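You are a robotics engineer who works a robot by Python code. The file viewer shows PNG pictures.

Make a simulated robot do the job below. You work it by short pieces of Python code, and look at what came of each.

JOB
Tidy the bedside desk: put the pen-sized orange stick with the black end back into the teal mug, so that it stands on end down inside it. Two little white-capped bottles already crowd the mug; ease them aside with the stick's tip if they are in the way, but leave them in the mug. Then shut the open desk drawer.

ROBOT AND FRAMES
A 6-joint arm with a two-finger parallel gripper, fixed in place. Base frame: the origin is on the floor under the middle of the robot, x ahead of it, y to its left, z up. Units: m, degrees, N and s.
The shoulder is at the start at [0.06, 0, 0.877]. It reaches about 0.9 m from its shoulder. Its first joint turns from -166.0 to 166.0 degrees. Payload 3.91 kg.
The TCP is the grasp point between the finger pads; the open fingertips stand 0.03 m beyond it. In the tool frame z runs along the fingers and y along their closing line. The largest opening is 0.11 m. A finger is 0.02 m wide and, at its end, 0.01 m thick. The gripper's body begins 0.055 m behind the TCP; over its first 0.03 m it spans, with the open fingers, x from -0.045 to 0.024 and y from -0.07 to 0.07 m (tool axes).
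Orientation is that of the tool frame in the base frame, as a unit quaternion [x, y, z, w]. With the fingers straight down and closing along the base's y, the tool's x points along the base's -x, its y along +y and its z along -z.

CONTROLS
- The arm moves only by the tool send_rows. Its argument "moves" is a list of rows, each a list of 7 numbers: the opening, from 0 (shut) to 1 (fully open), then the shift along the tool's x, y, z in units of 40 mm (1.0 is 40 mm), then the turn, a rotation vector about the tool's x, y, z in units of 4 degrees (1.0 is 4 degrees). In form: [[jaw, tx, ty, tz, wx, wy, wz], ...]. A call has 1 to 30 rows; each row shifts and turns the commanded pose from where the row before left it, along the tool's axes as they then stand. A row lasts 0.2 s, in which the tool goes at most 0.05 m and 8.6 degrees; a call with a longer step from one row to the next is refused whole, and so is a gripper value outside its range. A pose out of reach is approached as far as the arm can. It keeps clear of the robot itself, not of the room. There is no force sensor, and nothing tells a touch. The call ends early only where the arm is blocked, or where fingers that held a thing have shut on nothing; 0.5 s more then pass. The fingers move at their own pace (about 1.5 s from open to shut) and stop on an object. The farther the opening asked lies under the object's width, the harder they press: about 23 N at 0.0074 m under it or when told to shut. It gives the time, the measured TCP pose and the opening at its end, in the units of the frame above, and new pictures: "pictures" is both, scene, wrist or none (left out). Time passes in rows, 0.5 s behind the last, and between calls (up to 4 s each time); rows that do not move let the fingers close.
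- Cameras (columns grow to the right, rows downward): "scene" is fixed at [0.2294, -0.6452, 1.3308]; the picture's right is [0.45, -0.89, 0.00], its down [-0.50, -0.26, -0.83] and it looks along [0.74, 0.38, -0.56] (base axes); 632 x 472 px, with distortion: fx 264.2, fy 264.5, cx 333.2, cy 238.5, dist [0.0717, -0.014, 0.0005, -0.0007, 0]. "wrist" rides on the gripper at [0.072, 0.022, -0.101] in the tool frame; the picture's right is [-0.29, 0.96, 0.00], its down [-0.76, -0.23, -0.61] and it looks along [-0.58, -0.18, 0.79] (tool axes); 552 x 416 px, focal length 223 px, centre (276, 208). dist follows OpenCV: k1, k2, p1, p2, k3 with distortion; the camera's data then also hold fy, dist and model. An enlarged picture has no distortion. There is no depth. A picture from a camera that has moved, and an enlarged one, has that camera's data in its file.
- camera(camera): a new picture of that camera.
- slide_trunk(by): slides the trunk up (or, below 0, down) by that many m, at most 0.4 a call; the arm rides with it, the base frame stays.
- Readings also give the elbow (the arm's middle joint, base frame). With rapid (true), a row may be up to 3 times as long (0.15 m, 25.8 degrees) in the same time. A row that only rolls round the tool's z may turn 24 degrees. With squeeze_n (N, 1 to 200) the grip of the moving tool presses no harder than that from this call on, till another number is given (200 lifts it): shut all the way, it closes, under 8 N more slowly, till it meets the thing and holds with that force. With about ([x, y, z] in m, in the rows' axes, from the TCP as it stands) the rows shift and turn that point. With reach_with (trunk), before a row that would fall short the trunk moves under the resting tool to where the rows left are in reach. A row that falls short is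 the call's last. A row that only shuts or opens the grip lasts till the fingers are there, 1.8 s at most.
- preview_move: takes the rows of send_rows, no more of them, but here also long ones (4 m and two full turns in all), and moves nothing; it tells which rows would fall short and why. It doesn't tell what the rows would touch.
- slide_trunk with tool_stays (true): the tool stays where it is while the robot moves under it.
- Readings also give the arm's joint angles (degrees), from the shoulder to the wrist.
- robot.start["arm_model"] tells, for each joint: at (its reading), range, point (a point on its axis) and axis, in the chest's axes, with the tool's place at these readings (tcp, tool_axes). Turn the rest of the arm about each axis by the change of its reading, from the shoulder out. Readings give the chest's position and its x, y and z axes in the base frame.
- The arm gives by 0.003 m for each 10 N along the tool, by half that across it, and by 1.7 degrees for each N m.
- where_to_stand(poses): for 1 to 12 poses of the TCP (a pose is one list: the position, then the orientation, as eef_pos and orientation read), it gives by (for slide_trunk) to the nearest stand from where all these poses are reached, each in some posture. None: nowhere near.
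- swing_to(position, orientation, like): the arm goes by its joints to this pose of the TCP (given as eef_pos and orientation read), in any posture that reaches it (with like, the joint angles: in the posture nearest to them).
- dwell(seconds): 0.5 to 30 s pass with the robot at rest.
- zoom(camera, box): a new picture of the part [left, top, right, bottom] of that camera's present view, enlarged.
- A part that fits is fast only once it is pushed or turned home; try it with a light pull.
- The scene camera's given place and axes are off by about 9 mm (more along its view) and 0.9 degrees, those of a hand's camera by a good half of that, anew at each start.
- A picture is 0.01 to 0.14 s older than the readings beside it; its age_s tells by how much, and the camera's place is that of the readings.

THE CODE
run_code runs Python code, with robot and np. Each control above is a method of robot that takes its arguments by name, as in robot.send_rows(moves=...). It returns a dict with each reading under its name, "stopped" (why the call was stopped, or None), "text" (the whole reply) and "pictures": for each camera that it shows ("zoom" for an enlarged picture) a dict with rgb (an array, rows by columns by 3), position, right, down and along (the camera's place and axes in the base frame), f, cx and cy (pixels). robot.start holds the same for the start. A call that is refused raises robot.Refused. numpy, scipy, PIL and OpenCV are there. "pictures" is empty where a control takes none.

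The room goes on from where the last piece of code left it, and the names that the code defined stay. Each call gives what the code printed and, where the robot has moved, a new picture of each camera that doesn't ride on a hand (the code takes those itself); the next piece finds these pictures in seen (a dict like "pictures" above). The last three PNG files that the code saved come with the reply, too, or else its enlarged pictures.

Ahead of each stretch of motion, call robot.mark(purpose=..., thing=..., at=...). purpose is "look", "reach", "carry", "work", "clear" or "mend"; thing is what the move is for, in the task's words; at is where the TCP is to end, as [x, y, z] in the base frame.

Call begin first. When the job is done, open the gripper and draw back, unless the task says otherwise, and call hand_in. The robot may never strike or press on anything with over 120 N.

Request:
begin()

```text
The code runs in /workdir/runs/start0.
clock: 0.0
eef_pos: [0.4701, -0.0226, 1.0056]
orientation: [0.0, 1.0, -0.001, 0.0]
opening: 0.11
joint angles: [3.1, 16.3, 0.0, 72.5, 0.0, 91.2, -3.2]
elbow: [0.1355, -0.0025, 1.234]
trunk travel left (down, up): [-0.317, 0.273]
chest position: [0.0008, 0.0003, 0.8765]
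chest axes: [[1.0, 0.0002, -0.0005], [-0.0002, 1.0, -0.0004], [0.0005, 0.0004, 1.0]]
at 0 s; pictures: scene
```

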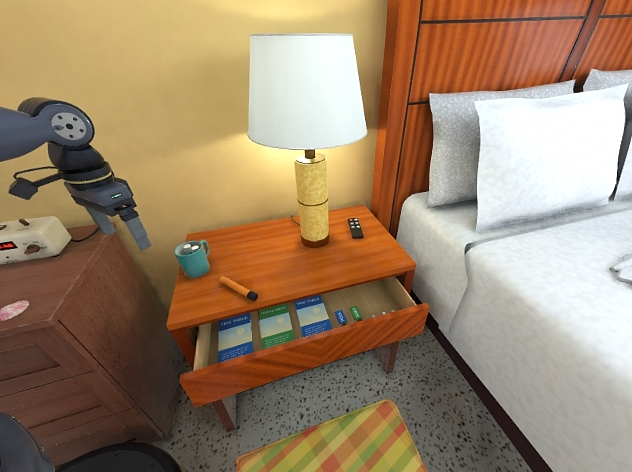

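```python
import numpy as np, cv2
from PIL import Image
print(robot.start.keys())
print(robot.start['arm_model'])
def sv(p,name,sc=1):
    im=Image.fromarray(np.asarray(p['rgb']).astype(np.uint8))
    if sc!=1: im=im.resize((int(im.width*sc),int(im.height*sc)),Image.LANCZOS)
    im.save(name)
s=robot.camera(camera='scene'); S=s['pictures']['scene']
print({k:v for k,v in S.items() if k!='rgb'})
w=robot.camera(camera='wrist'); W0=w['pictures']['wrist']
print({k:v for k,v in W0.items() if k!='rgb'})
sv(W0,'w0.png',2)
z=robot.zoom(camera='scene',box=[160,220,280,310]); Z0=z['pictures']['zoom']
print({k:v for k,v in Z0.items() if k!='rgb'},Z0['rgb'].shape)
sv(Z0,'z0.png')
z=robot.zoom(camera='scene',box=[150,195,450,435]); Z1=z['pictures']['zoom']
sv(Z1,'z1.png',1.5)
print(Z1['rgb'].shape)
```

```text
dict_keys(['stopped', 'text', 'clock', 'eef_pos', 'orientation', 'opening', 'joint angles', 'elbow', 'trunk travel left (down, up)', 'chest position', 'chest axes', 'pictures', 'arm_model'])
{'at': [3.14, 16.31, 0.0, 72.48, -0.01, 91.2, -3.15], 'range': [[-164.0, 164.0], [-84.0, 118.0], [0.0, 0.0], [2.0, 152.0], [-164.0, 164.0], [-115.0, 115.0], [-172.0, 172.0]], 'point': [[0.0596, -0.0003, -0.1654], [0.0596, -0.0004, 0.0002], [0.0901, -0.0021, 0.105], [0.1327, -0.0045, 0.358], [0.2407, -0.0104, 0.3303], [0.4688, -0.023, 0.3352], [0.4688, -0.0229, 0.2652]], 'axis': [[0.0005, 0.0004, -1.0], [0.0548, 0.9985, 0.0004], [0.0, 0.0, 0.0], [0.0548, 0.9985, 0.0004], [0.9983, -0.0548, 0.0215], [0.0548, 0.9985, 0.0003], [0.0005, 0.0003, -1.0]], 'slides': [False, False, False, False, False, False, False], 'tcp': [0.4689, -0.0229, 0.1302], 'tool_axes': [[-1.0, -0.0001, -0.0005], [-0.0001, 1.0, 0.0003], [0.0005, 0.0003, -1.0]]}
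{'position': array([ 0.2294, -0.6452,  1.3308]), 'right': array([ 0.4538, -0.8911,  0.    ]), 'down': array([-0.5008, -0.255 , -0.8271]), 'along': array([ 0.7371,  0.3753, -0.562 ]), 'f': 264.2, 'cx': 333.2, 'cy': 238.5, 'fy': 264.5, 'dist': array([ 0.0717, -0.014 ,  0.0005, -0.0007,  0.    ]), 'model': 'radial', 'age_s': 0.041}
{'position': array([ 3.9890e-01, -5.0000e-04,  1.1087e+00]), 'right': array([2.892e-01, 9.573e-01, 3.000e-04]), 'down': array([ 0.76  , -0.2298,  0.6079]), 'along': array([ 0.582 , -0.1756, -0.794 ]), 'f': 223.4, 'cx': 276.0, 'cy': 208.0, 'age_s': 0.014}
{'position': array([ 0.2294, -0.6452,  1.3308]), 'right': array([ 0.4538, -0.8911,  0.    ]), 'down': array([-0.5008, -0.255 , -0.8271]), 'along': array([ 0.7371,  0.3753, -0.562 ]), 'f': 1398.6, 'cx': 901.3, 'cy': 97.3, 'age_s': 0.041} (472, 632, 3)
(472, 632, 3)
at 0 s; pictures: w0.png, z0.png, z1.png
```

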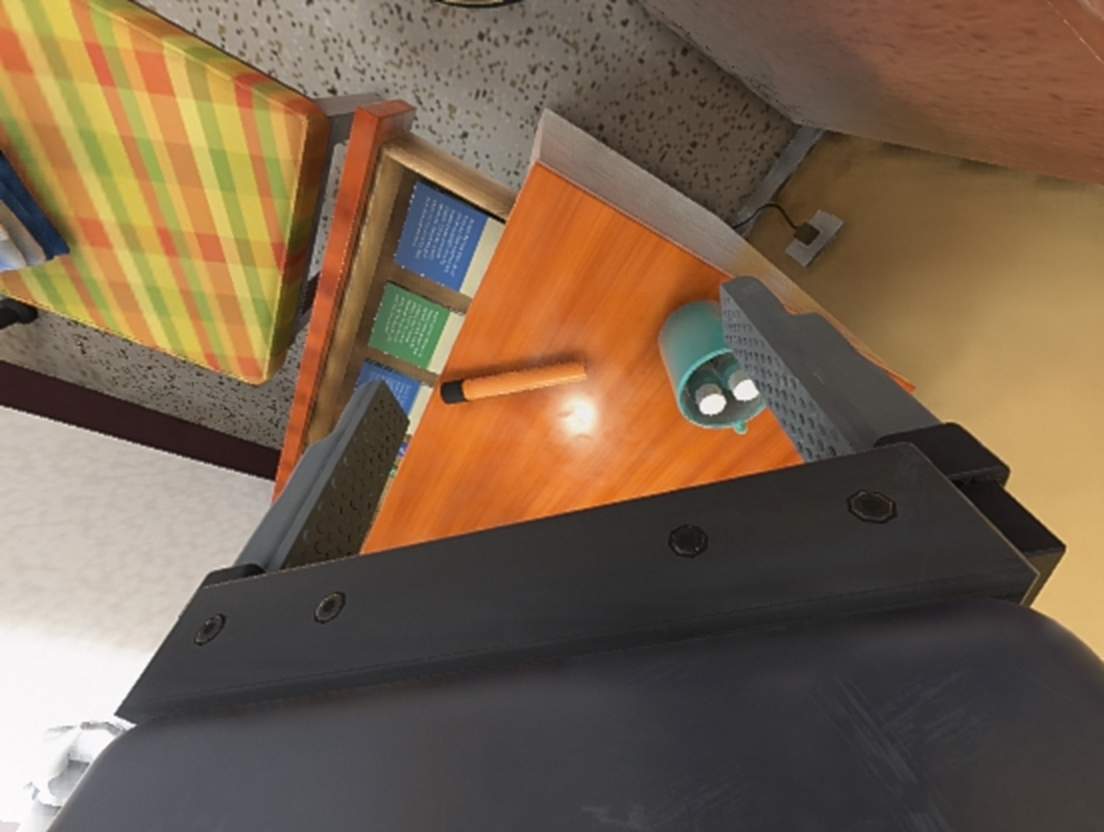

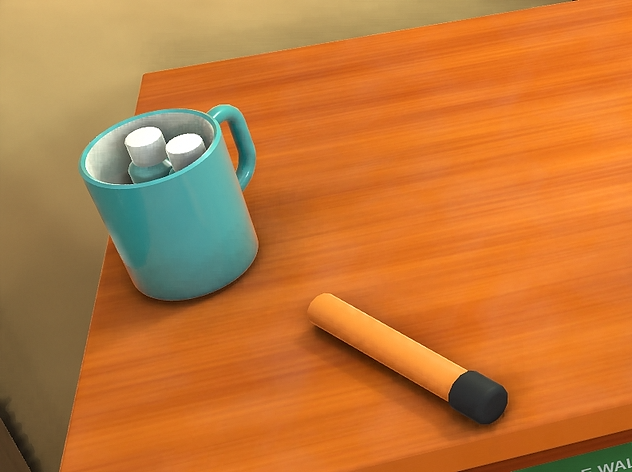

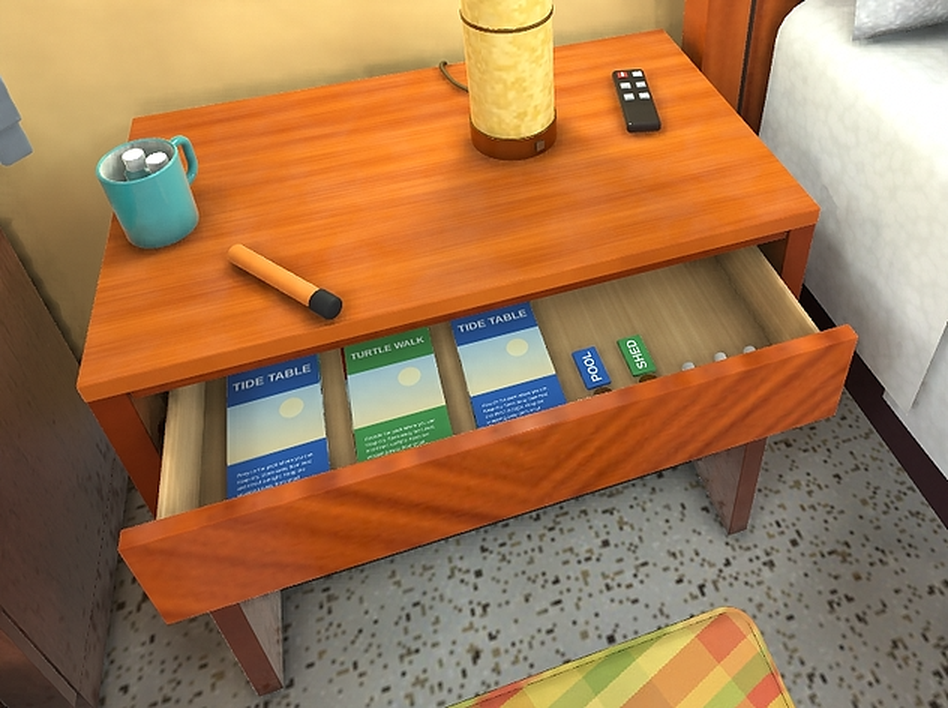

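```python
def zoom(cam,box,name=None,sc=1.5):
    z=robot.zoom(camera=cam,box=box)['pictures']['zoom']
    if name: sv(z,name,sc)
    return z
WZ0=zoom('wrist',[205,120,400,240],'a.png',2)
WZ1=zoom('wrist',[315,140,395,225],'b.png',2)
WZ2=zoom('wrist',[130,30,310,165],'c.png',2)
for z in (WZ0,WZ1,WZ2): print(z['rgb'].shape,z['f'],z['cx'],z['cy'])
```

```text
(416, 552, 3) 632.4 201.0 287.3
(416, 552, 3) 1093.4 -110.6 332.8
(416, 552, 3) 685.1 447.7 546.9
at 0 s; pictures: a.png, b.png, c.png
```

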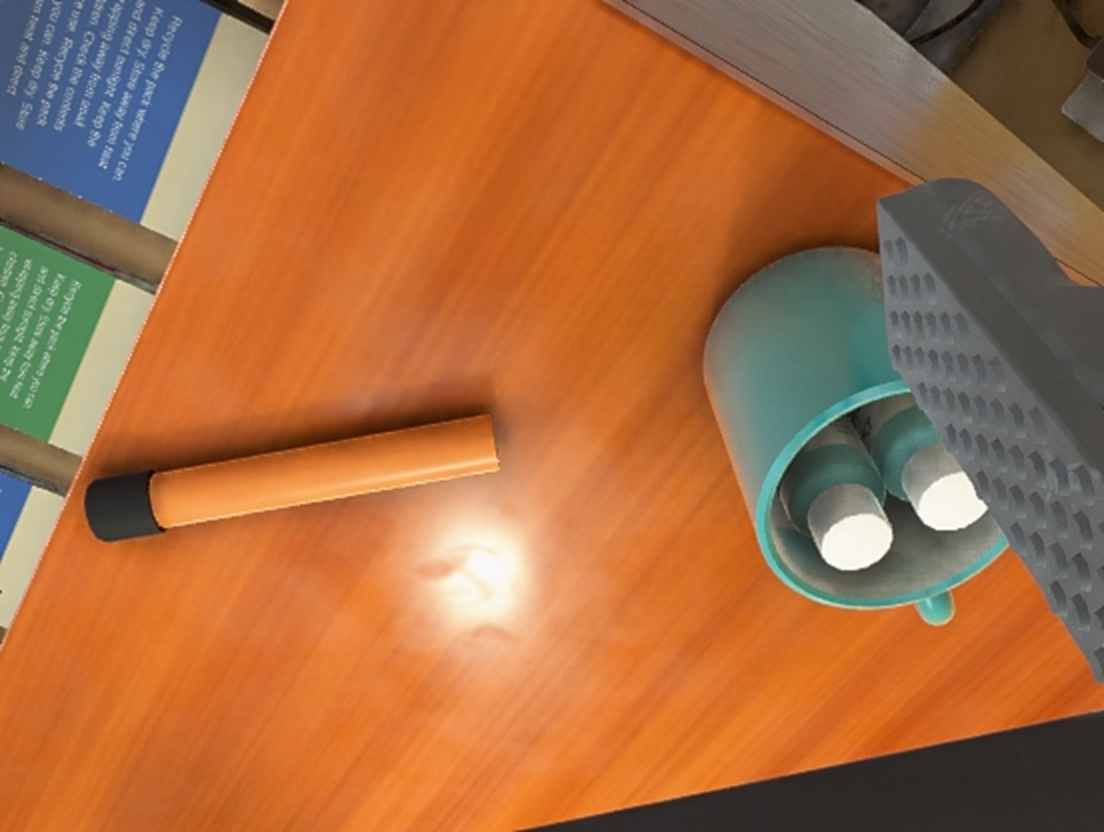

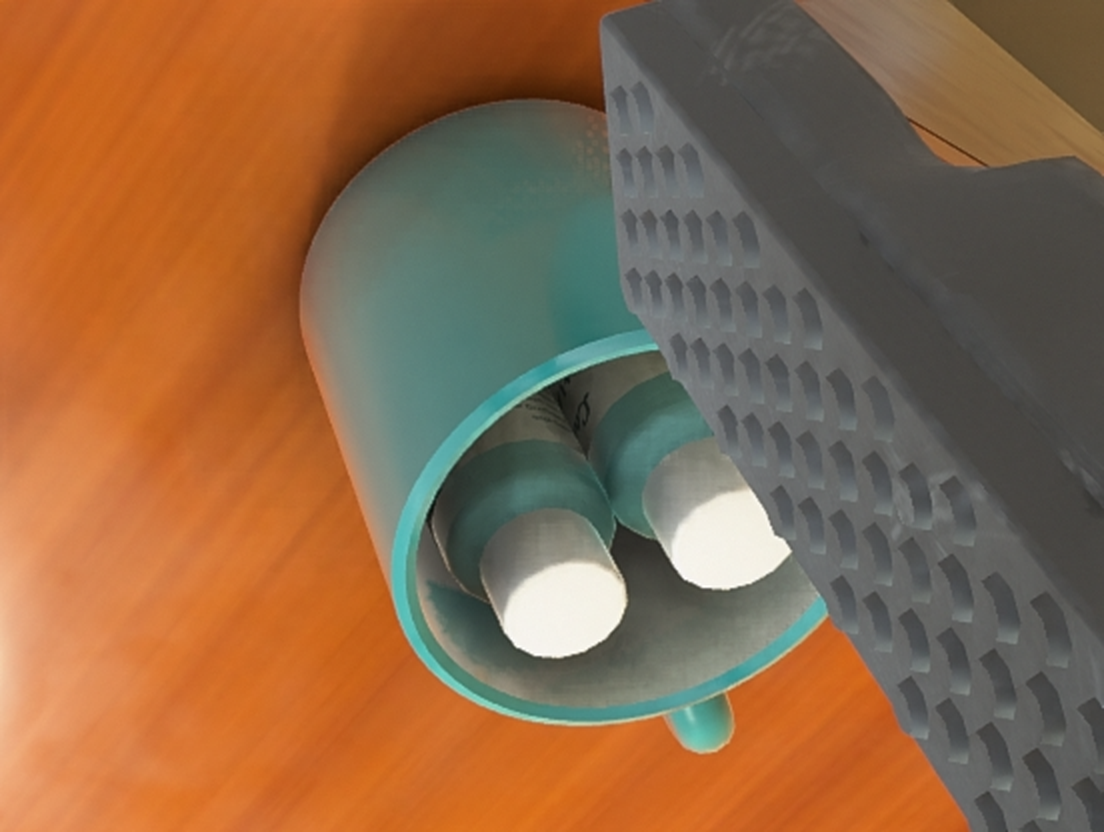

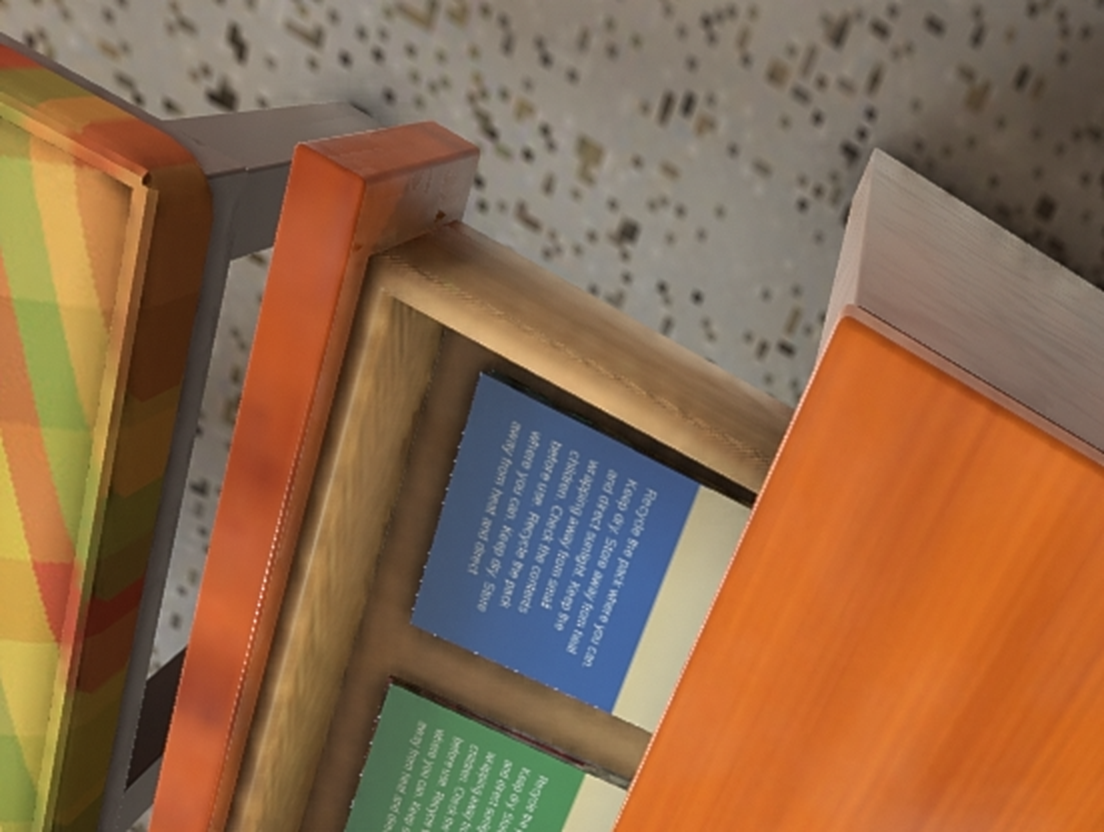

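```python
def ray(p,u,v,sc=1):
    u=(u+.5)/sc-.5 if sc!=1 else u; v=(v+.5)/sc-.5 if sc!=1 else v
    if 'dist' in p and p.get('dist') is not None:
        K=np.array([[p['f'],0,p['cx']],[0,p.get('fy',p['f']),p['cy']],[0,0,1]])
        x,y=cv2.undistortPoints(np.array([[[u,v]]],float),K,np.array(p['dist'],float))[0,0]
    else: x=(u-p['cx'])/p['f']; y=(v-p['cy'])/p['f']
    d=np.array(p['along'])+x*np.array(p['right'])+y*np.array(p['down'])
    return np.array(p['position'],float),d/np.linalg.norm(d)
def tri(*rs):
    A=np.zeros((3,3));b=np.zeros(3)
    for o,d in rs:
        M=np.eye(3)-np.outer(d,d);A+=M;b+=M@o
    X=np.linalg.solve(A,b)
    return X,[round(float(np.linalg.norm(np.cross(X-o,d))),4) for o,d in rs]
def onz(r,z):
    o,d=r; return o+d*(z-o[2])/d[2]
def proj(p,X,sc=1):
    X=np.atleast_2d(X)-p['position']
    c=np.stack([X@p['right'],X@p['down'],X@p['along']],1)
    if p.get('dist') is not None:
        K=np.array([[p['f'],0,p['cx']],[0,p.get('fy',p['f']),p['cy']],[0,0,1]])
        uv=cv2.projectPoints(c,np.zeros(3),np.zeros(3),K,np.array(p['dist'],float))[0][:,0]
    else: uv=c[:,:2]/c[:,2:]*p['f']+[p['cx'],p['cy']]
    return (uv+.5)*sc-.5
np.set_printoptions(precision=4,suppress=True)
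P={}
P['stick_o']=tri(ray(Z0,320,307),ray(WZ0,496,443,2))
P['stick_j']=tri(ray(Z0,463,390),ray(WZ0,156,501,2))
P['stick_b']=tri(ray(Z0,494,405),ray(WZ0,87,512,2))
P['cap1']=tri(ray(Z0,185,143),ray(WZ1,565,609,2))
P['cap2']=tri(ray(Z0,144,136),ray(WZ1,733,541,2))
P['deskFL']=tri(ray(Z1,77,386,1.5),ray(WZ2,846,315,2))
P['drawerFLtop']=tri(ray(Z1,119,549,1.5),ray(WZ2,298,146,2))
P['drawerBLtop']=tri(ray(Z1,121,531,1.5),ray(WZ2,363,180,2))
P['drawerFLbot']=tri(ray(Z1,166,625,1.5),ray(WZ2,433,122,2))
P['deskBL']=tri(ray(Z1,133,118,1.5),ray(W0,914,389,2))
for k,v in P.items(): print(k,v)
Z2=zoom('scene',[168,232,222,284],'a.png',2)
Z3=zoom('scene',[210,265,270,310],'b.png',2)
```

```text
stick_o (array([ 0.6321, -0.0361,  0.7376]), [0.0055, 0.0055])
stick_j (array([ 0.6214, -0.1591,  0.7344]), [0.0047, 0.0047])
stick_b (array([ 0.6185, -0.1844,  0.736 ]), [0.0054, 0.0054])
cap1 (array([0.6441, 0.0624, 0.8206]), [0.0064, 0.0064])
cap2 (array([0.6365, 0.0887, 0.8224]), [0.0062, 0.0062])
deskFL (array([ 0.4481, -0.0279,  0.7258]), [0.0025, 0.0025])
drawerFLtop (array([ 0.3753, -0.1554,  0.6766]), [0.0015, 0.0015])
drawerBLtop (array([ 0.3867, -0.1432,  0.6759]), [0.0014, 0.0014])
drawerFLbot (array([ 0.3759, -0.1557,  0.5449]), [0.0024, 0.0024])
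deskBL (array([0.7572, 0.2791, 0.7369]), [0.0104, 0.0104])
at 0 s; pictures: a.png, b.png
```

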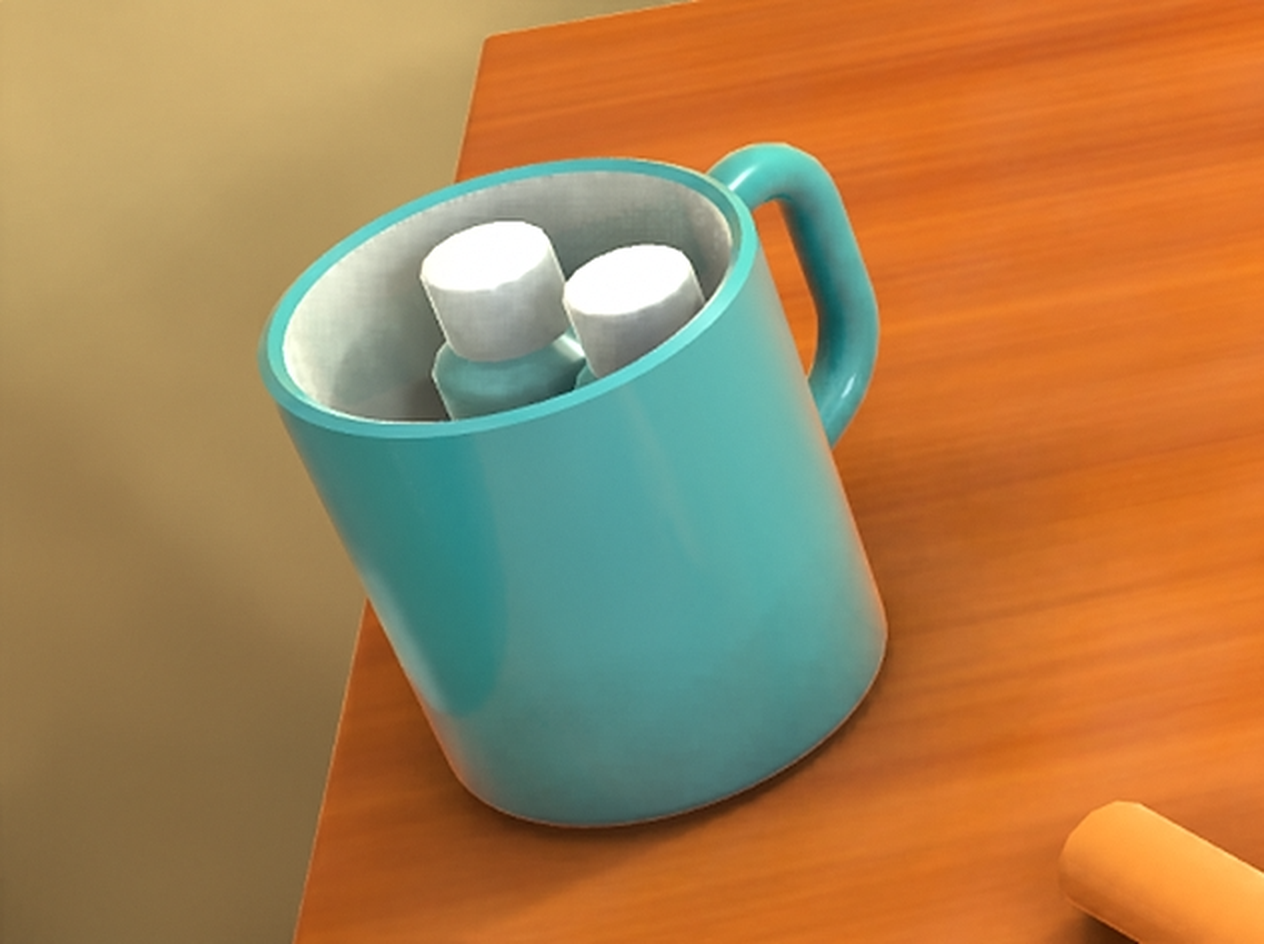

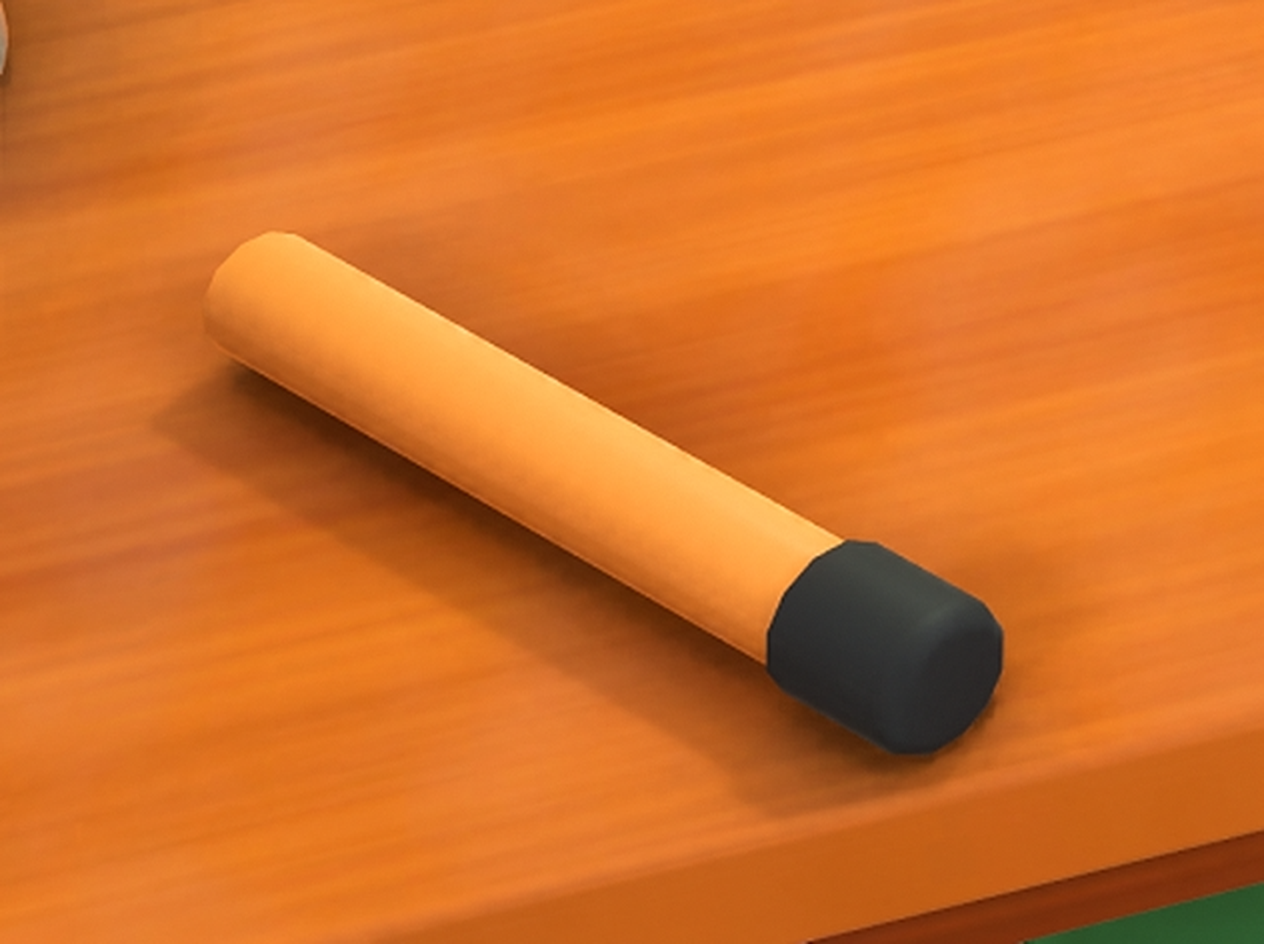

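```python
Z4=zoom('scene',[60,170,170,255],'a.png',2)
Z5=zoom('scene',[340,195,450,345],'b.png',2)
Z6=zoom('scene',[150,310,270,435],'c.png',2)
```

```text
at 0 s; pictures: a.png, b.png, c.png
```

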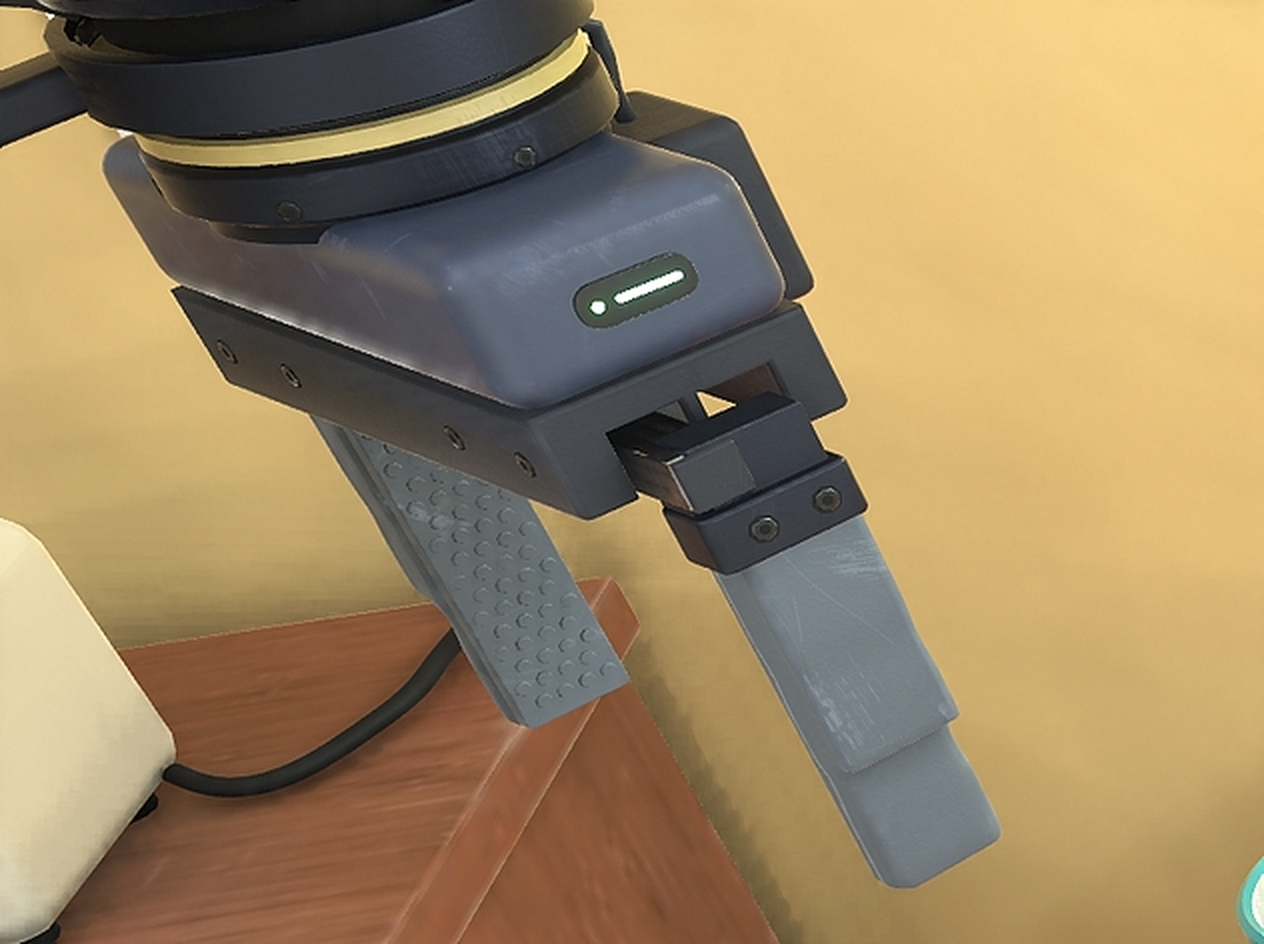

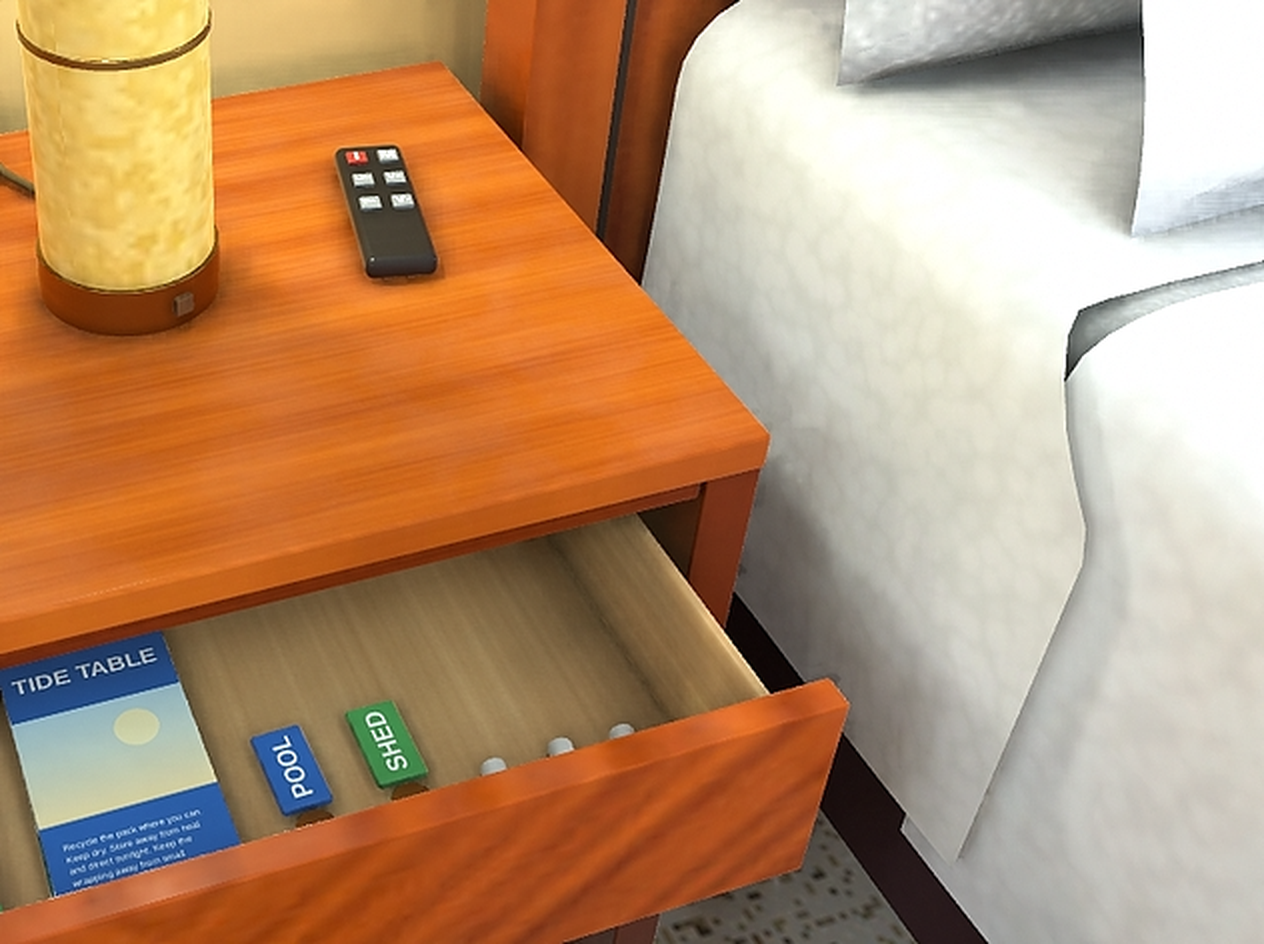

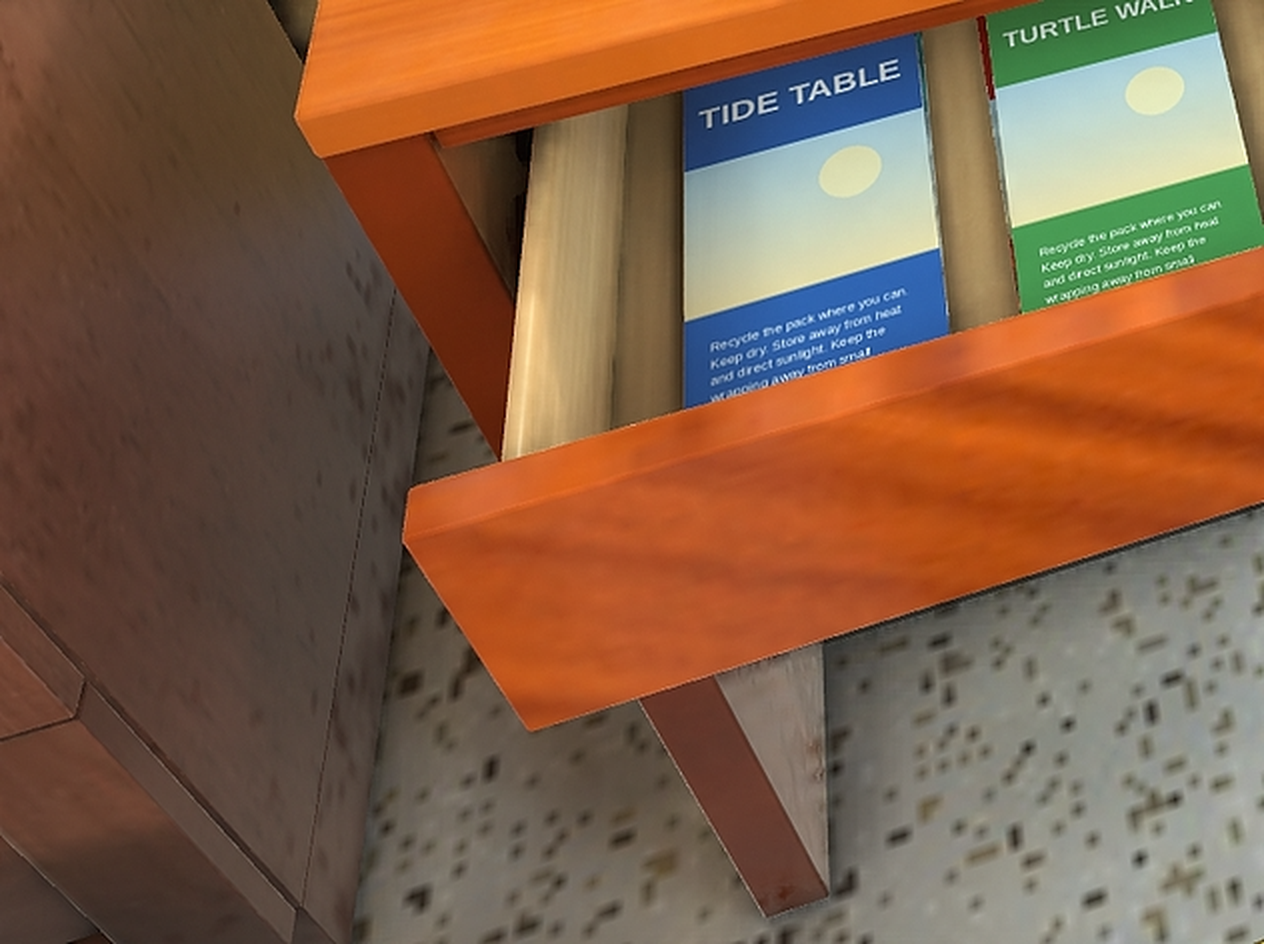

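```python
WZ3=zoom('wrist',[50,180,250,370],'a.png',2)
WZ4=zoom('wrist',[320,125,540,310],'b.png',2)
sv(S,'c.png',2)
```

```text
at 0 s; pictures: a.png, b.png, c.png
```

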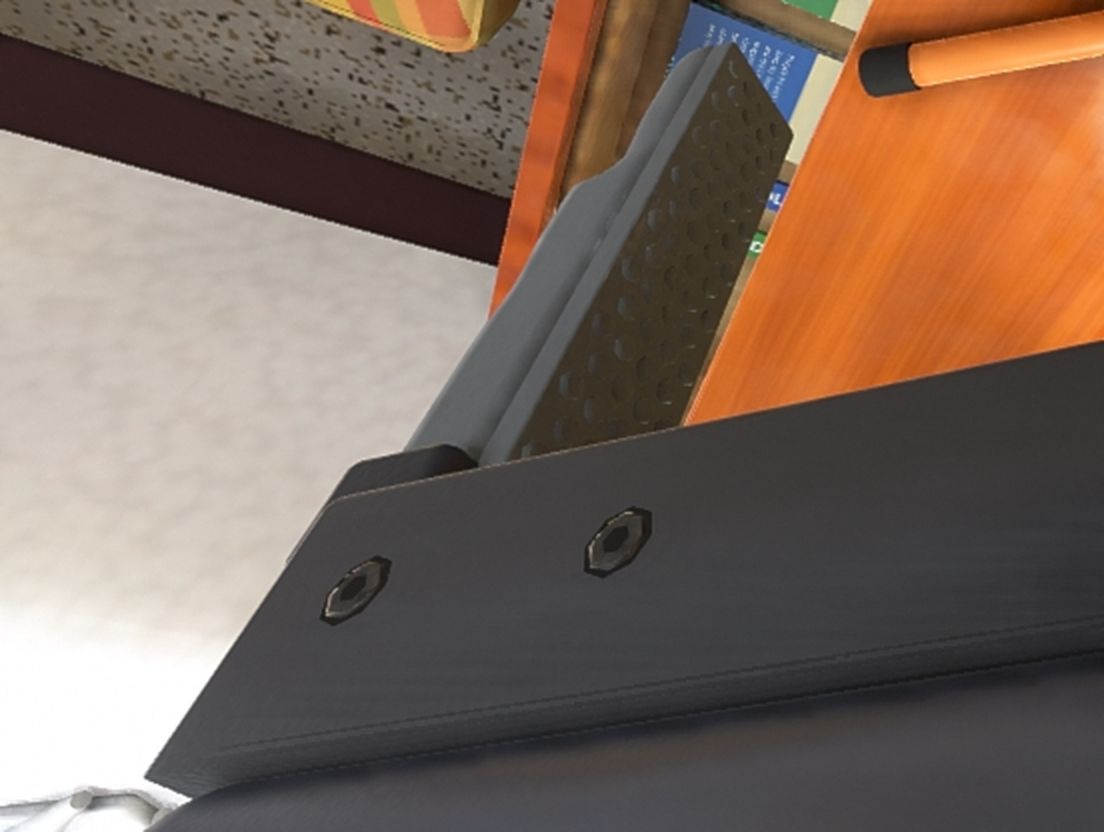

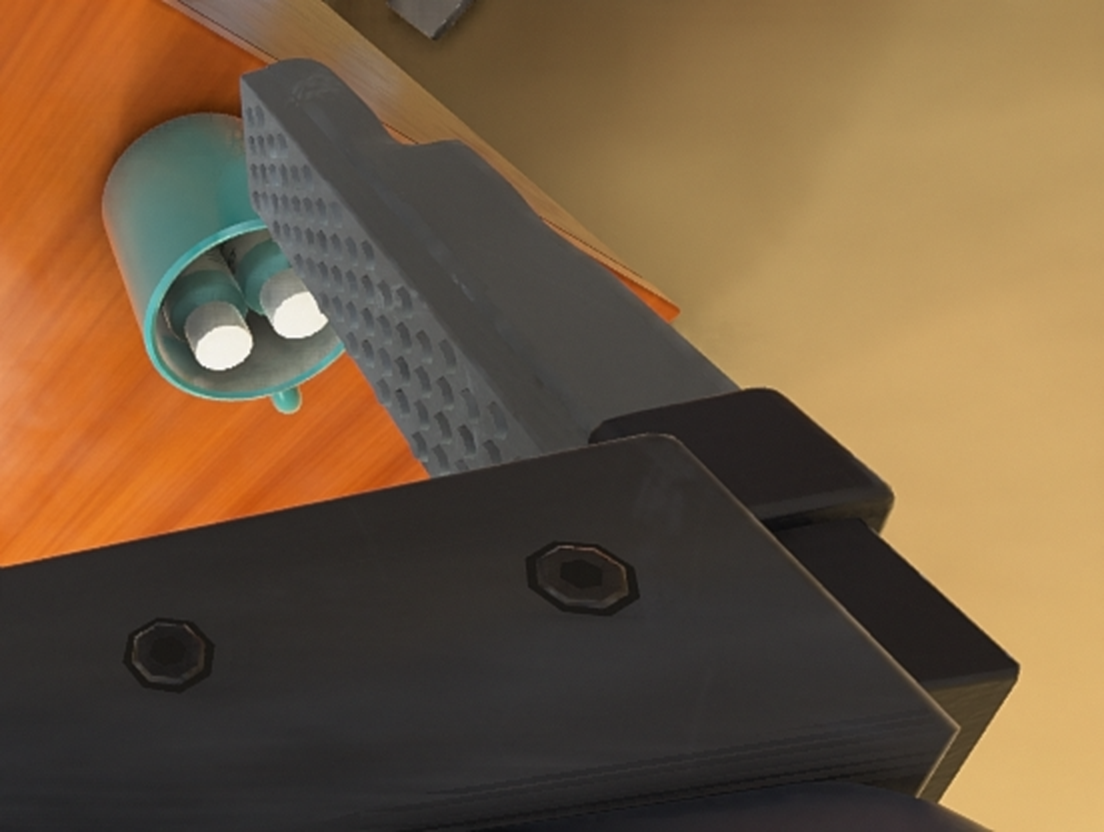

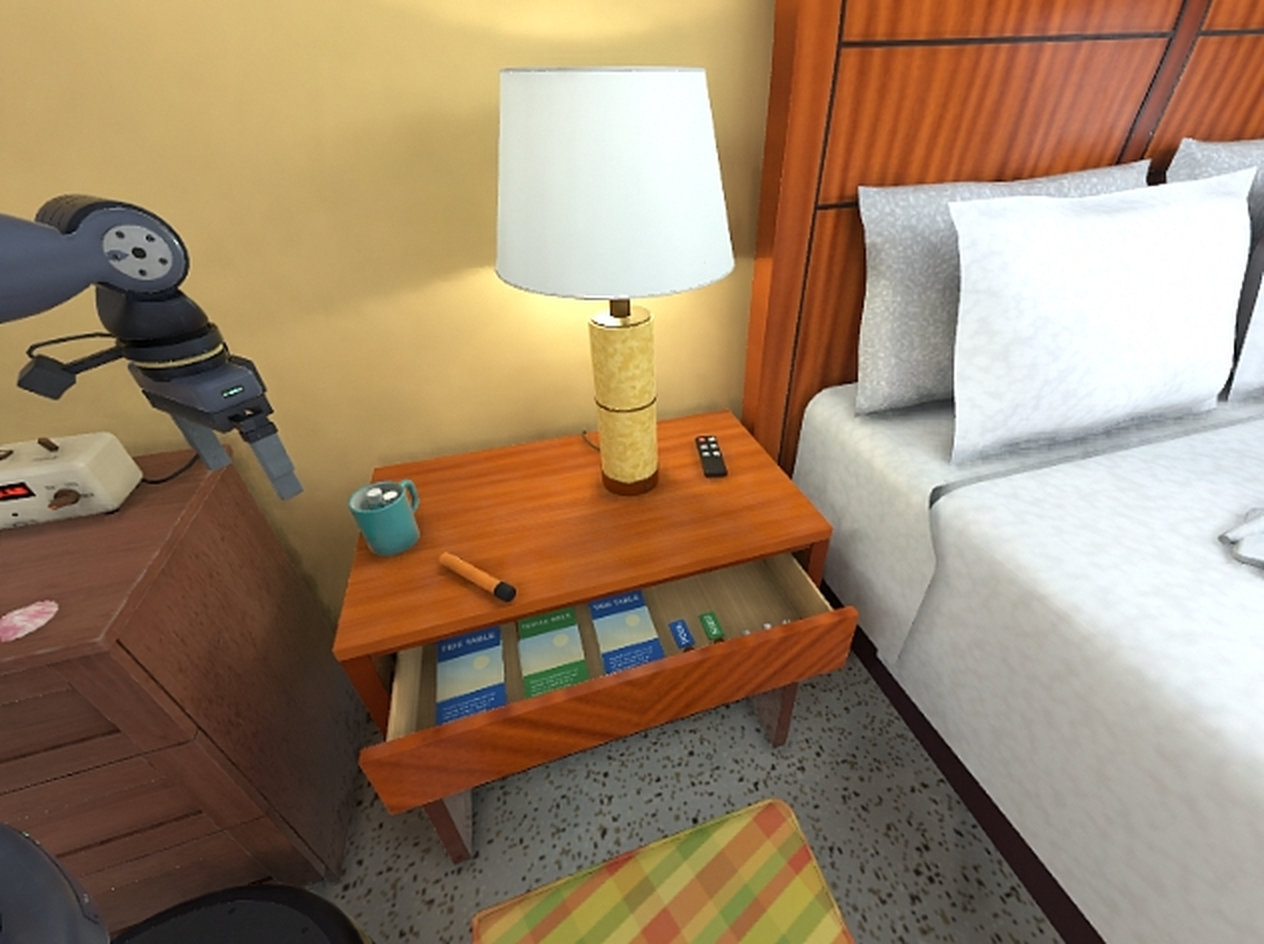

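```python
from scipy.spatial.transform import Rotation as Ro
from scipy.optimize import least_squares
def pose(r): return np.array(r['eef_pos'],float),Ro.from_quat(r['orientation']).as_matrix()
T0=pose(robot.start)
def isscene(p): return np.linalg.norm(np.array(p['position'])-S['position'])<1e-3
CAL={'s':np.zeros(6),'w':np.zeros(6)}
def corr(p,cal=None):
    cal=cal or CAL
    c=cal['s'] if isscene(p) else cal['w']
    R=np.stack([p['right'],p['down'],p['along']],1)
    q=dict(p); q['position']=p['position']+R@c[:3]
    R2=R@Ro.from_rotvec(c[3:]).as_matrix()
    q['right'],q['down'],q['along']=R2.T
    return q
par={'s':np.zeros(6),'w':np.zeros(6),'desk':np.array([.448,-.028,.726,np.radians(-45),.8,.43]),
 'dr':np.array([.04,.14,.677,.545,.018]),'scr':np.array([.024,.022,.045,-.065]),'fin':np.array([.01,.055,.03]),'body':np.array([.024,.055,-.075]),'t0':np.zeros(3)}
free={'cap1':[(Z2,630,279,2),(WZ1,565,609,2)],'cap2':[(Z2,487,256,2),(WZ1,733,541,2)],
 'stick_b':[(Z3,958,686,2),(WZ0,89,512,2)],'stick_j':[(Z3,835,622,2),(WZ0,158,501,2)],'stick_o':[(Z3,260,294,2),(WZ0,495,443,2)],
 'bro1':[(Z6,685,322,2),(WZ2,699,485,2)],'bro2':[(Z6,938,249,2),(WZ2,611,714,2)],'bro3':[(Z6,1012,227,2),(WZ2,586,773,2)]}
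fsig={'stick_b':2,'stick_j':2,'stick_o':2}
for k,o in free.items(): par[k]=tri(*[ray(*x) for x in o])[0]
extra=[]
def model(q):
    x,y,z,a,Lw,Ld=q['desk']; u=np.array([np.cos(a),np.sin(a),0]); n=np.array([-np.sin(a),np.cos(a),0]); O=np.array([x,y,0]); up=np.array([0,0,1.])
    D=lambda s,t,h: O+s*u+t*n+h*up
    i,op,zt,zb,th=q['dr']
    obs=[(D(0,0,z),Z6,295,118,2,1),(D(0,0,z),WZ2,846,314,2,1),(D(0,Ld,z),Z2,485,37,2,1),(D(0,Ld,z),WZ4,679,314,2,1.5),
    (D(Lw,0,z),Z5,770,436,2,1),(D(Lw,Ld,z),Z5,442,62,2,1),
    (D(i,-op,zt),Z6,402,541,2,1),(D(i,-op,zt),WZ2,297,144,2,1),(D(i,-op+th,zt),Z6,410,487,2,1),(D(i,-op+th,zt),WZ2,364,180,2,1),
    (D(i,-op,zb),Z6,529,732,2,1),(D(i,-op,zb),WZ2,434,121,2,1),(D(i,-op+th,zb),WZ2,480,150,2,1),
    (D(Lw-i,-op,zt),Z5,849,704,2,1),(D(Lw-i,-op+th,zt),Z5,829,678,2,1),(D(Lw-i,-op,zb),Z5,802,869,2,1)]
    G=lambda *v: T0[0]+q['t0']+T0[1]@np.array(v)
    sx,s1,s2,sz=q['scr']; fx,fy,fz=q['fin']; bx,by,bz=q['body']
    obs+=[(G(sx,s2,sz),Z4,225,352,2,1),(G(sx,s1,sz),Z4,290,375,2,1),(G(sx,-s1,sz),Z4,454,437,2,1),(G(sx,-s2,sz),Z4,524,464,2,1),
    (G(sx,s2,sz),WZ4,582,575,2,2),(G(sx,s1,sz),WZ4,168,652,2,2),(G(sx,-s1,sz),WZ3,616,540,2,2),(G(sx,-s2,sz),WZ3,354,589,2,2),
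    (G(fx,fy,fz),WZ4,240,76,2,3),(G(-fx,fy,fz),WZ4,252,207,2,3),(G(fx,-fy,fz),WZ3,733,41,2,3),(G(-fx,-fy,fz),WZ3,794,132,2,3),
    (G(fx,fy,fz),Z4,530,729,2,1.5),(G(-fx,fy,fz),Z4,630,682,2,1.5),
    (G(bx,by,bz),WZ4,959,729,2,3),(G(bx,-by,bz),WZ3,145,776,2,3),(G(bx,by,bz),Z4,171,290,2,2),(G(bx,-by,bz),Z4,531,424,2,3)]
    for k,o in free.items():
        for x in o: obs.append((q[k],*x,fsig.get(k,1)))
    for f in extra: obs+=f(q,D)
    return obs,D
def solve(verbose=True):
    global D
    keys=list(par); sz=[len(par[k]) for k in keys]; ix=np.cumsum([0]+sz)
    un=lambda v:{k:v[ix[j]:ix[j+1]] for j,k in enumerate(keys)}
    def res(v,show=False):
        q=un(v); obs,_=model(q); r=[]
        for X,p,uu,vv,sc,sg in obs:
            e=(proj(corr(p,q),X,sc)[0]-[uu,vv])/sc/p['f']
            if show and np.abs(e).max()>.003: print(X,uu,vv,e*1000)
            r+=list(e/(.0012*sg))
        r+=list(q['s'][:3]/[.005,.005,.008])+list(q['s'][3:]/.01)+list(q['w'][:3]/.0035)+list(q['w'][3:]/.006)
        r+=list((q['fin']-[.01,.055,.03])/[.002,.0005,.001])+list(q['t0']/.0007)
        return np.array(r)
    s=least_squares(res,np.concatenate([par[k] for k in keys]),x_scale=.01)
    cov=un(np.sqrt(np.diag(np.linalg.inv(s.jac.T@s.jac))))
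    par.update(un(s.x)); CAL['s']=par['s'];CAL['w']=par['w']; D=model(par)[1]
    if verbose:
        res(s.x,True); print('cost',s.cost,len(s.fun)-len(s.x))
        for k in keys: print(k,par[k],'+-',cov[k])
solve()
```

```text
[0.4798 0.0329 0.9763] 252 207 [-2.3844 -3.1851]
[ 0.4798 -0.0782  0.9765] 794 132 [1.2558 3.6013]
cost 15.089065684027126 58
s [ 0.0046  0.0005  0.0171 -0.0252 -0.0049  0.0087] +- [0.0035 0.0019 0.0045 0.0021 0.0028 0.0019]
w [ 0.0005 -0.003   0.0034 -0.0012 -0.0012  0.0054] +- [0.0008 0.0009 0.0014 0.0018 0.0023 0.0016]
desk [ 0.4479 -0.0273  0.7071 -0.788   0.7787  0.456 ] +- [0.001  0.0009 0.003  0.0025 0.0062 0.0037]
dr [0.0385 0.1444 0.6627 0.5289 0.0174] +- [0.0005 0.0012 0.0032 0.0043 0.0004]
scr [ 0.0233  0.0251  0.0458 -0.0644] +- [0.0005 0.0003 0.0005 0.0012]
fin [0.0098 0.0555 0.0295] +- [0.0003 0.0004 0.001 ]
body [ 0.0225  0.0551 -0.0744] +- [0.0006 0.0006 0.0012]
t0 [-0.0001  0.      0.0003] +- [0.0007 0.0007 0.0007]
cap1 [0.6506 0.065  0.7997] +- [0.0021 0.0013 0.0026]
cap2 [0.644  0.0931 0.8003] +- [0.0021 0.0015 0.0027]
stick_b [ 0.6195 -0.188   0.7189] +- [0.0022 0.0019 0.0035]
stick_j [ 0.6232 -0.1623  0.7171] +- [0.0022 0.0018 0.0036]
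stick_o [ 0.6355 -0.0372  0.7176] +- [0.0025 0.0014 0.0039]
bro1 [ 0.5027 -0.1074  0.5599] +- [0.0014 0.0013 0.0043]
bro2 [ 0.5746 -0.1757  0.5593] +- [0.0017 0.0017 0.0043]
bro3 [ 0.5956 -0.1966  0.5595] +- [0.0019 0.0018 0.0043]
at 0 s; pictures: none, as the robot has not moved
```

```python
def cr(p,u,v,sc=1): return ray(corr(p),u,v,sc)
def cp(p,X,sc=1): return proj(corr(p),X,sc)
outer=[(Z2,2,[(259,358),(300,275),(400,205),(500,170),(600,157),(700,174),(750,215),(745,275),(700,335),(600,395),(500,428),(400,438),(300,415)]),
       (WZ1,2,[(391,575),(420,477),(500,393),(600,340),(420,660),(500,712),(600,725),(700,702),(800,640)])]
inner=[(Z2,2,[(282,350),(320,275),(400,222),(500,184),(600,171),(700,192),(733,240),(700,310),(600,378),(500,412),(400,422),(320,405)]),
       (WZ1,2,[(415,575),(440,490),(500,418),(600,362),(440,655),(500,692),(600,708),(700,686),(800,618)])]
def fitrim(outer,inner,z0=None):
    def res(v):
        r=[]
        for L,rad in ((outer,v[3]),(inner,v[4])):
            for p,sc,pts in L:
                for u_,v_ in pts: r.append(np.linalg.norm(onz(cr(p,u_,v_,sc),v[2])[:2]-v[:2])-rad)
        if z0 is not None: r.append((v[2]-z0)*10)
        return np.array(r)
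    s=least_squares(res,[.64,.087,.81,.043,.039]); return s.x,np.std(s.fun)
mug,e=fitrim(outer,inner); print(mug,e)
for k in ('cap1','cap2'): print(k,par[k][:2]-mug[:2],np.linalg.norm(par[k][:2]-mug[:2]))
def linedist(r,A,B):
    o,d=r; n=np.cross(d,B-A); n/=np.linalg.norm(n); return (A-o)@n
A,B=par['stick_b'],par['stick_o']
print('len',np.linalg.norm(B-A))
print([linedist(cr(Z3,*x,2),A,B) for x in [(600,402),(540,535),(930,570),(830,722)]])
print([linedist(cr(WZ0,*x,2),A,B) for x in [(330,441),(338,497),(120,474),(130,538)]])
# dresser corner, lamp
print('dresser', tri(cr(S,103,642,2),cr(S,103,642,2)) if 0 else '')
fl=onz(cr(S,335,880,2),0); print('dresser floor corner',fl)
for z in (.8,.85,.9,.95): print(z,onz(cr(S,103,642,2),z),onz(cr(S,228,445,2),z))
print('lamp base',onz(cr(S,630,482,2),.707))
for z in (1.1,1.12,1.15): print(z,onz(cr(S,497,268,2),z),onz(cr(S,733,262,2),z),onz(cr(S,615,298,2),z))
print('stool',tri(cr(S,785,800,2),cr(W0,262,382,2)),tri(cr(S,475,915,2),cr(W0,310,108,2)))
```

```text
[0.6364 0.0764 0.8035 0.04   0.036 ] 0.0003343584488990642
cap1 [ 0.0142 -0.0114] 0.01822766797918407
cap2 [0.0076 0.0166] 0.01826832786290773
len 0.15162629429609642
[np.float64(-0.010441669052041051), np.float64(0.009999517906427703), np.float64(-0.012474807286957967), np.float64(0.01215889270603496)]
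[np.float64(0.010700634413448965), np.float64(-0.00966113234915643), np.float64(0.012009968558579411), np.float64(-0.011747179086987195)]
dresser 
dresser floor corner [0.3286 0.1734 0.    ]
0.8 [0.3177 0.1239 0.8   ] [0.6315 0.4445 0.8   ]
0.85 [0.3106 0.0502 0.85  ] [0.5942 0.3401 0.85  ]
0.9 [ 0.3035 -0.0234  0.9   ] [0.557  0.2357 0.9   ]
0.95 [ 0.2965 -0.097   0.95  ] [0.5198 0.1313 0.95  ]
lamp base [ 0.9588 -0.1913  0.707 ]
1.1 [ 0.901  -0.0092  1.1   ] [ 1.0948 -0.3278  1.1   ] [ 0.8558 -0.2515  1.1   ]
1.12 [ 0.8414 -0.0666  1.12  ] [ 1.0177 -0.3563  1.12  ] [ 0.8003 -0.2869  1.12  ]
1.15 [ 0.7522 -0.1527  1.15  ] [ 0.9021 -0.3991  1.15  ] [ 0.7172 -0.3401  1.15  ]
stool (array([ 0.6651, -0.6208,  0.4353]), [0.0018, 0.0018]) (array([ 0.3488, -0.2946,  0.4366]), [0.0053, 0.0053])
at 0 s; pictures: none, as the robot has not moved
```

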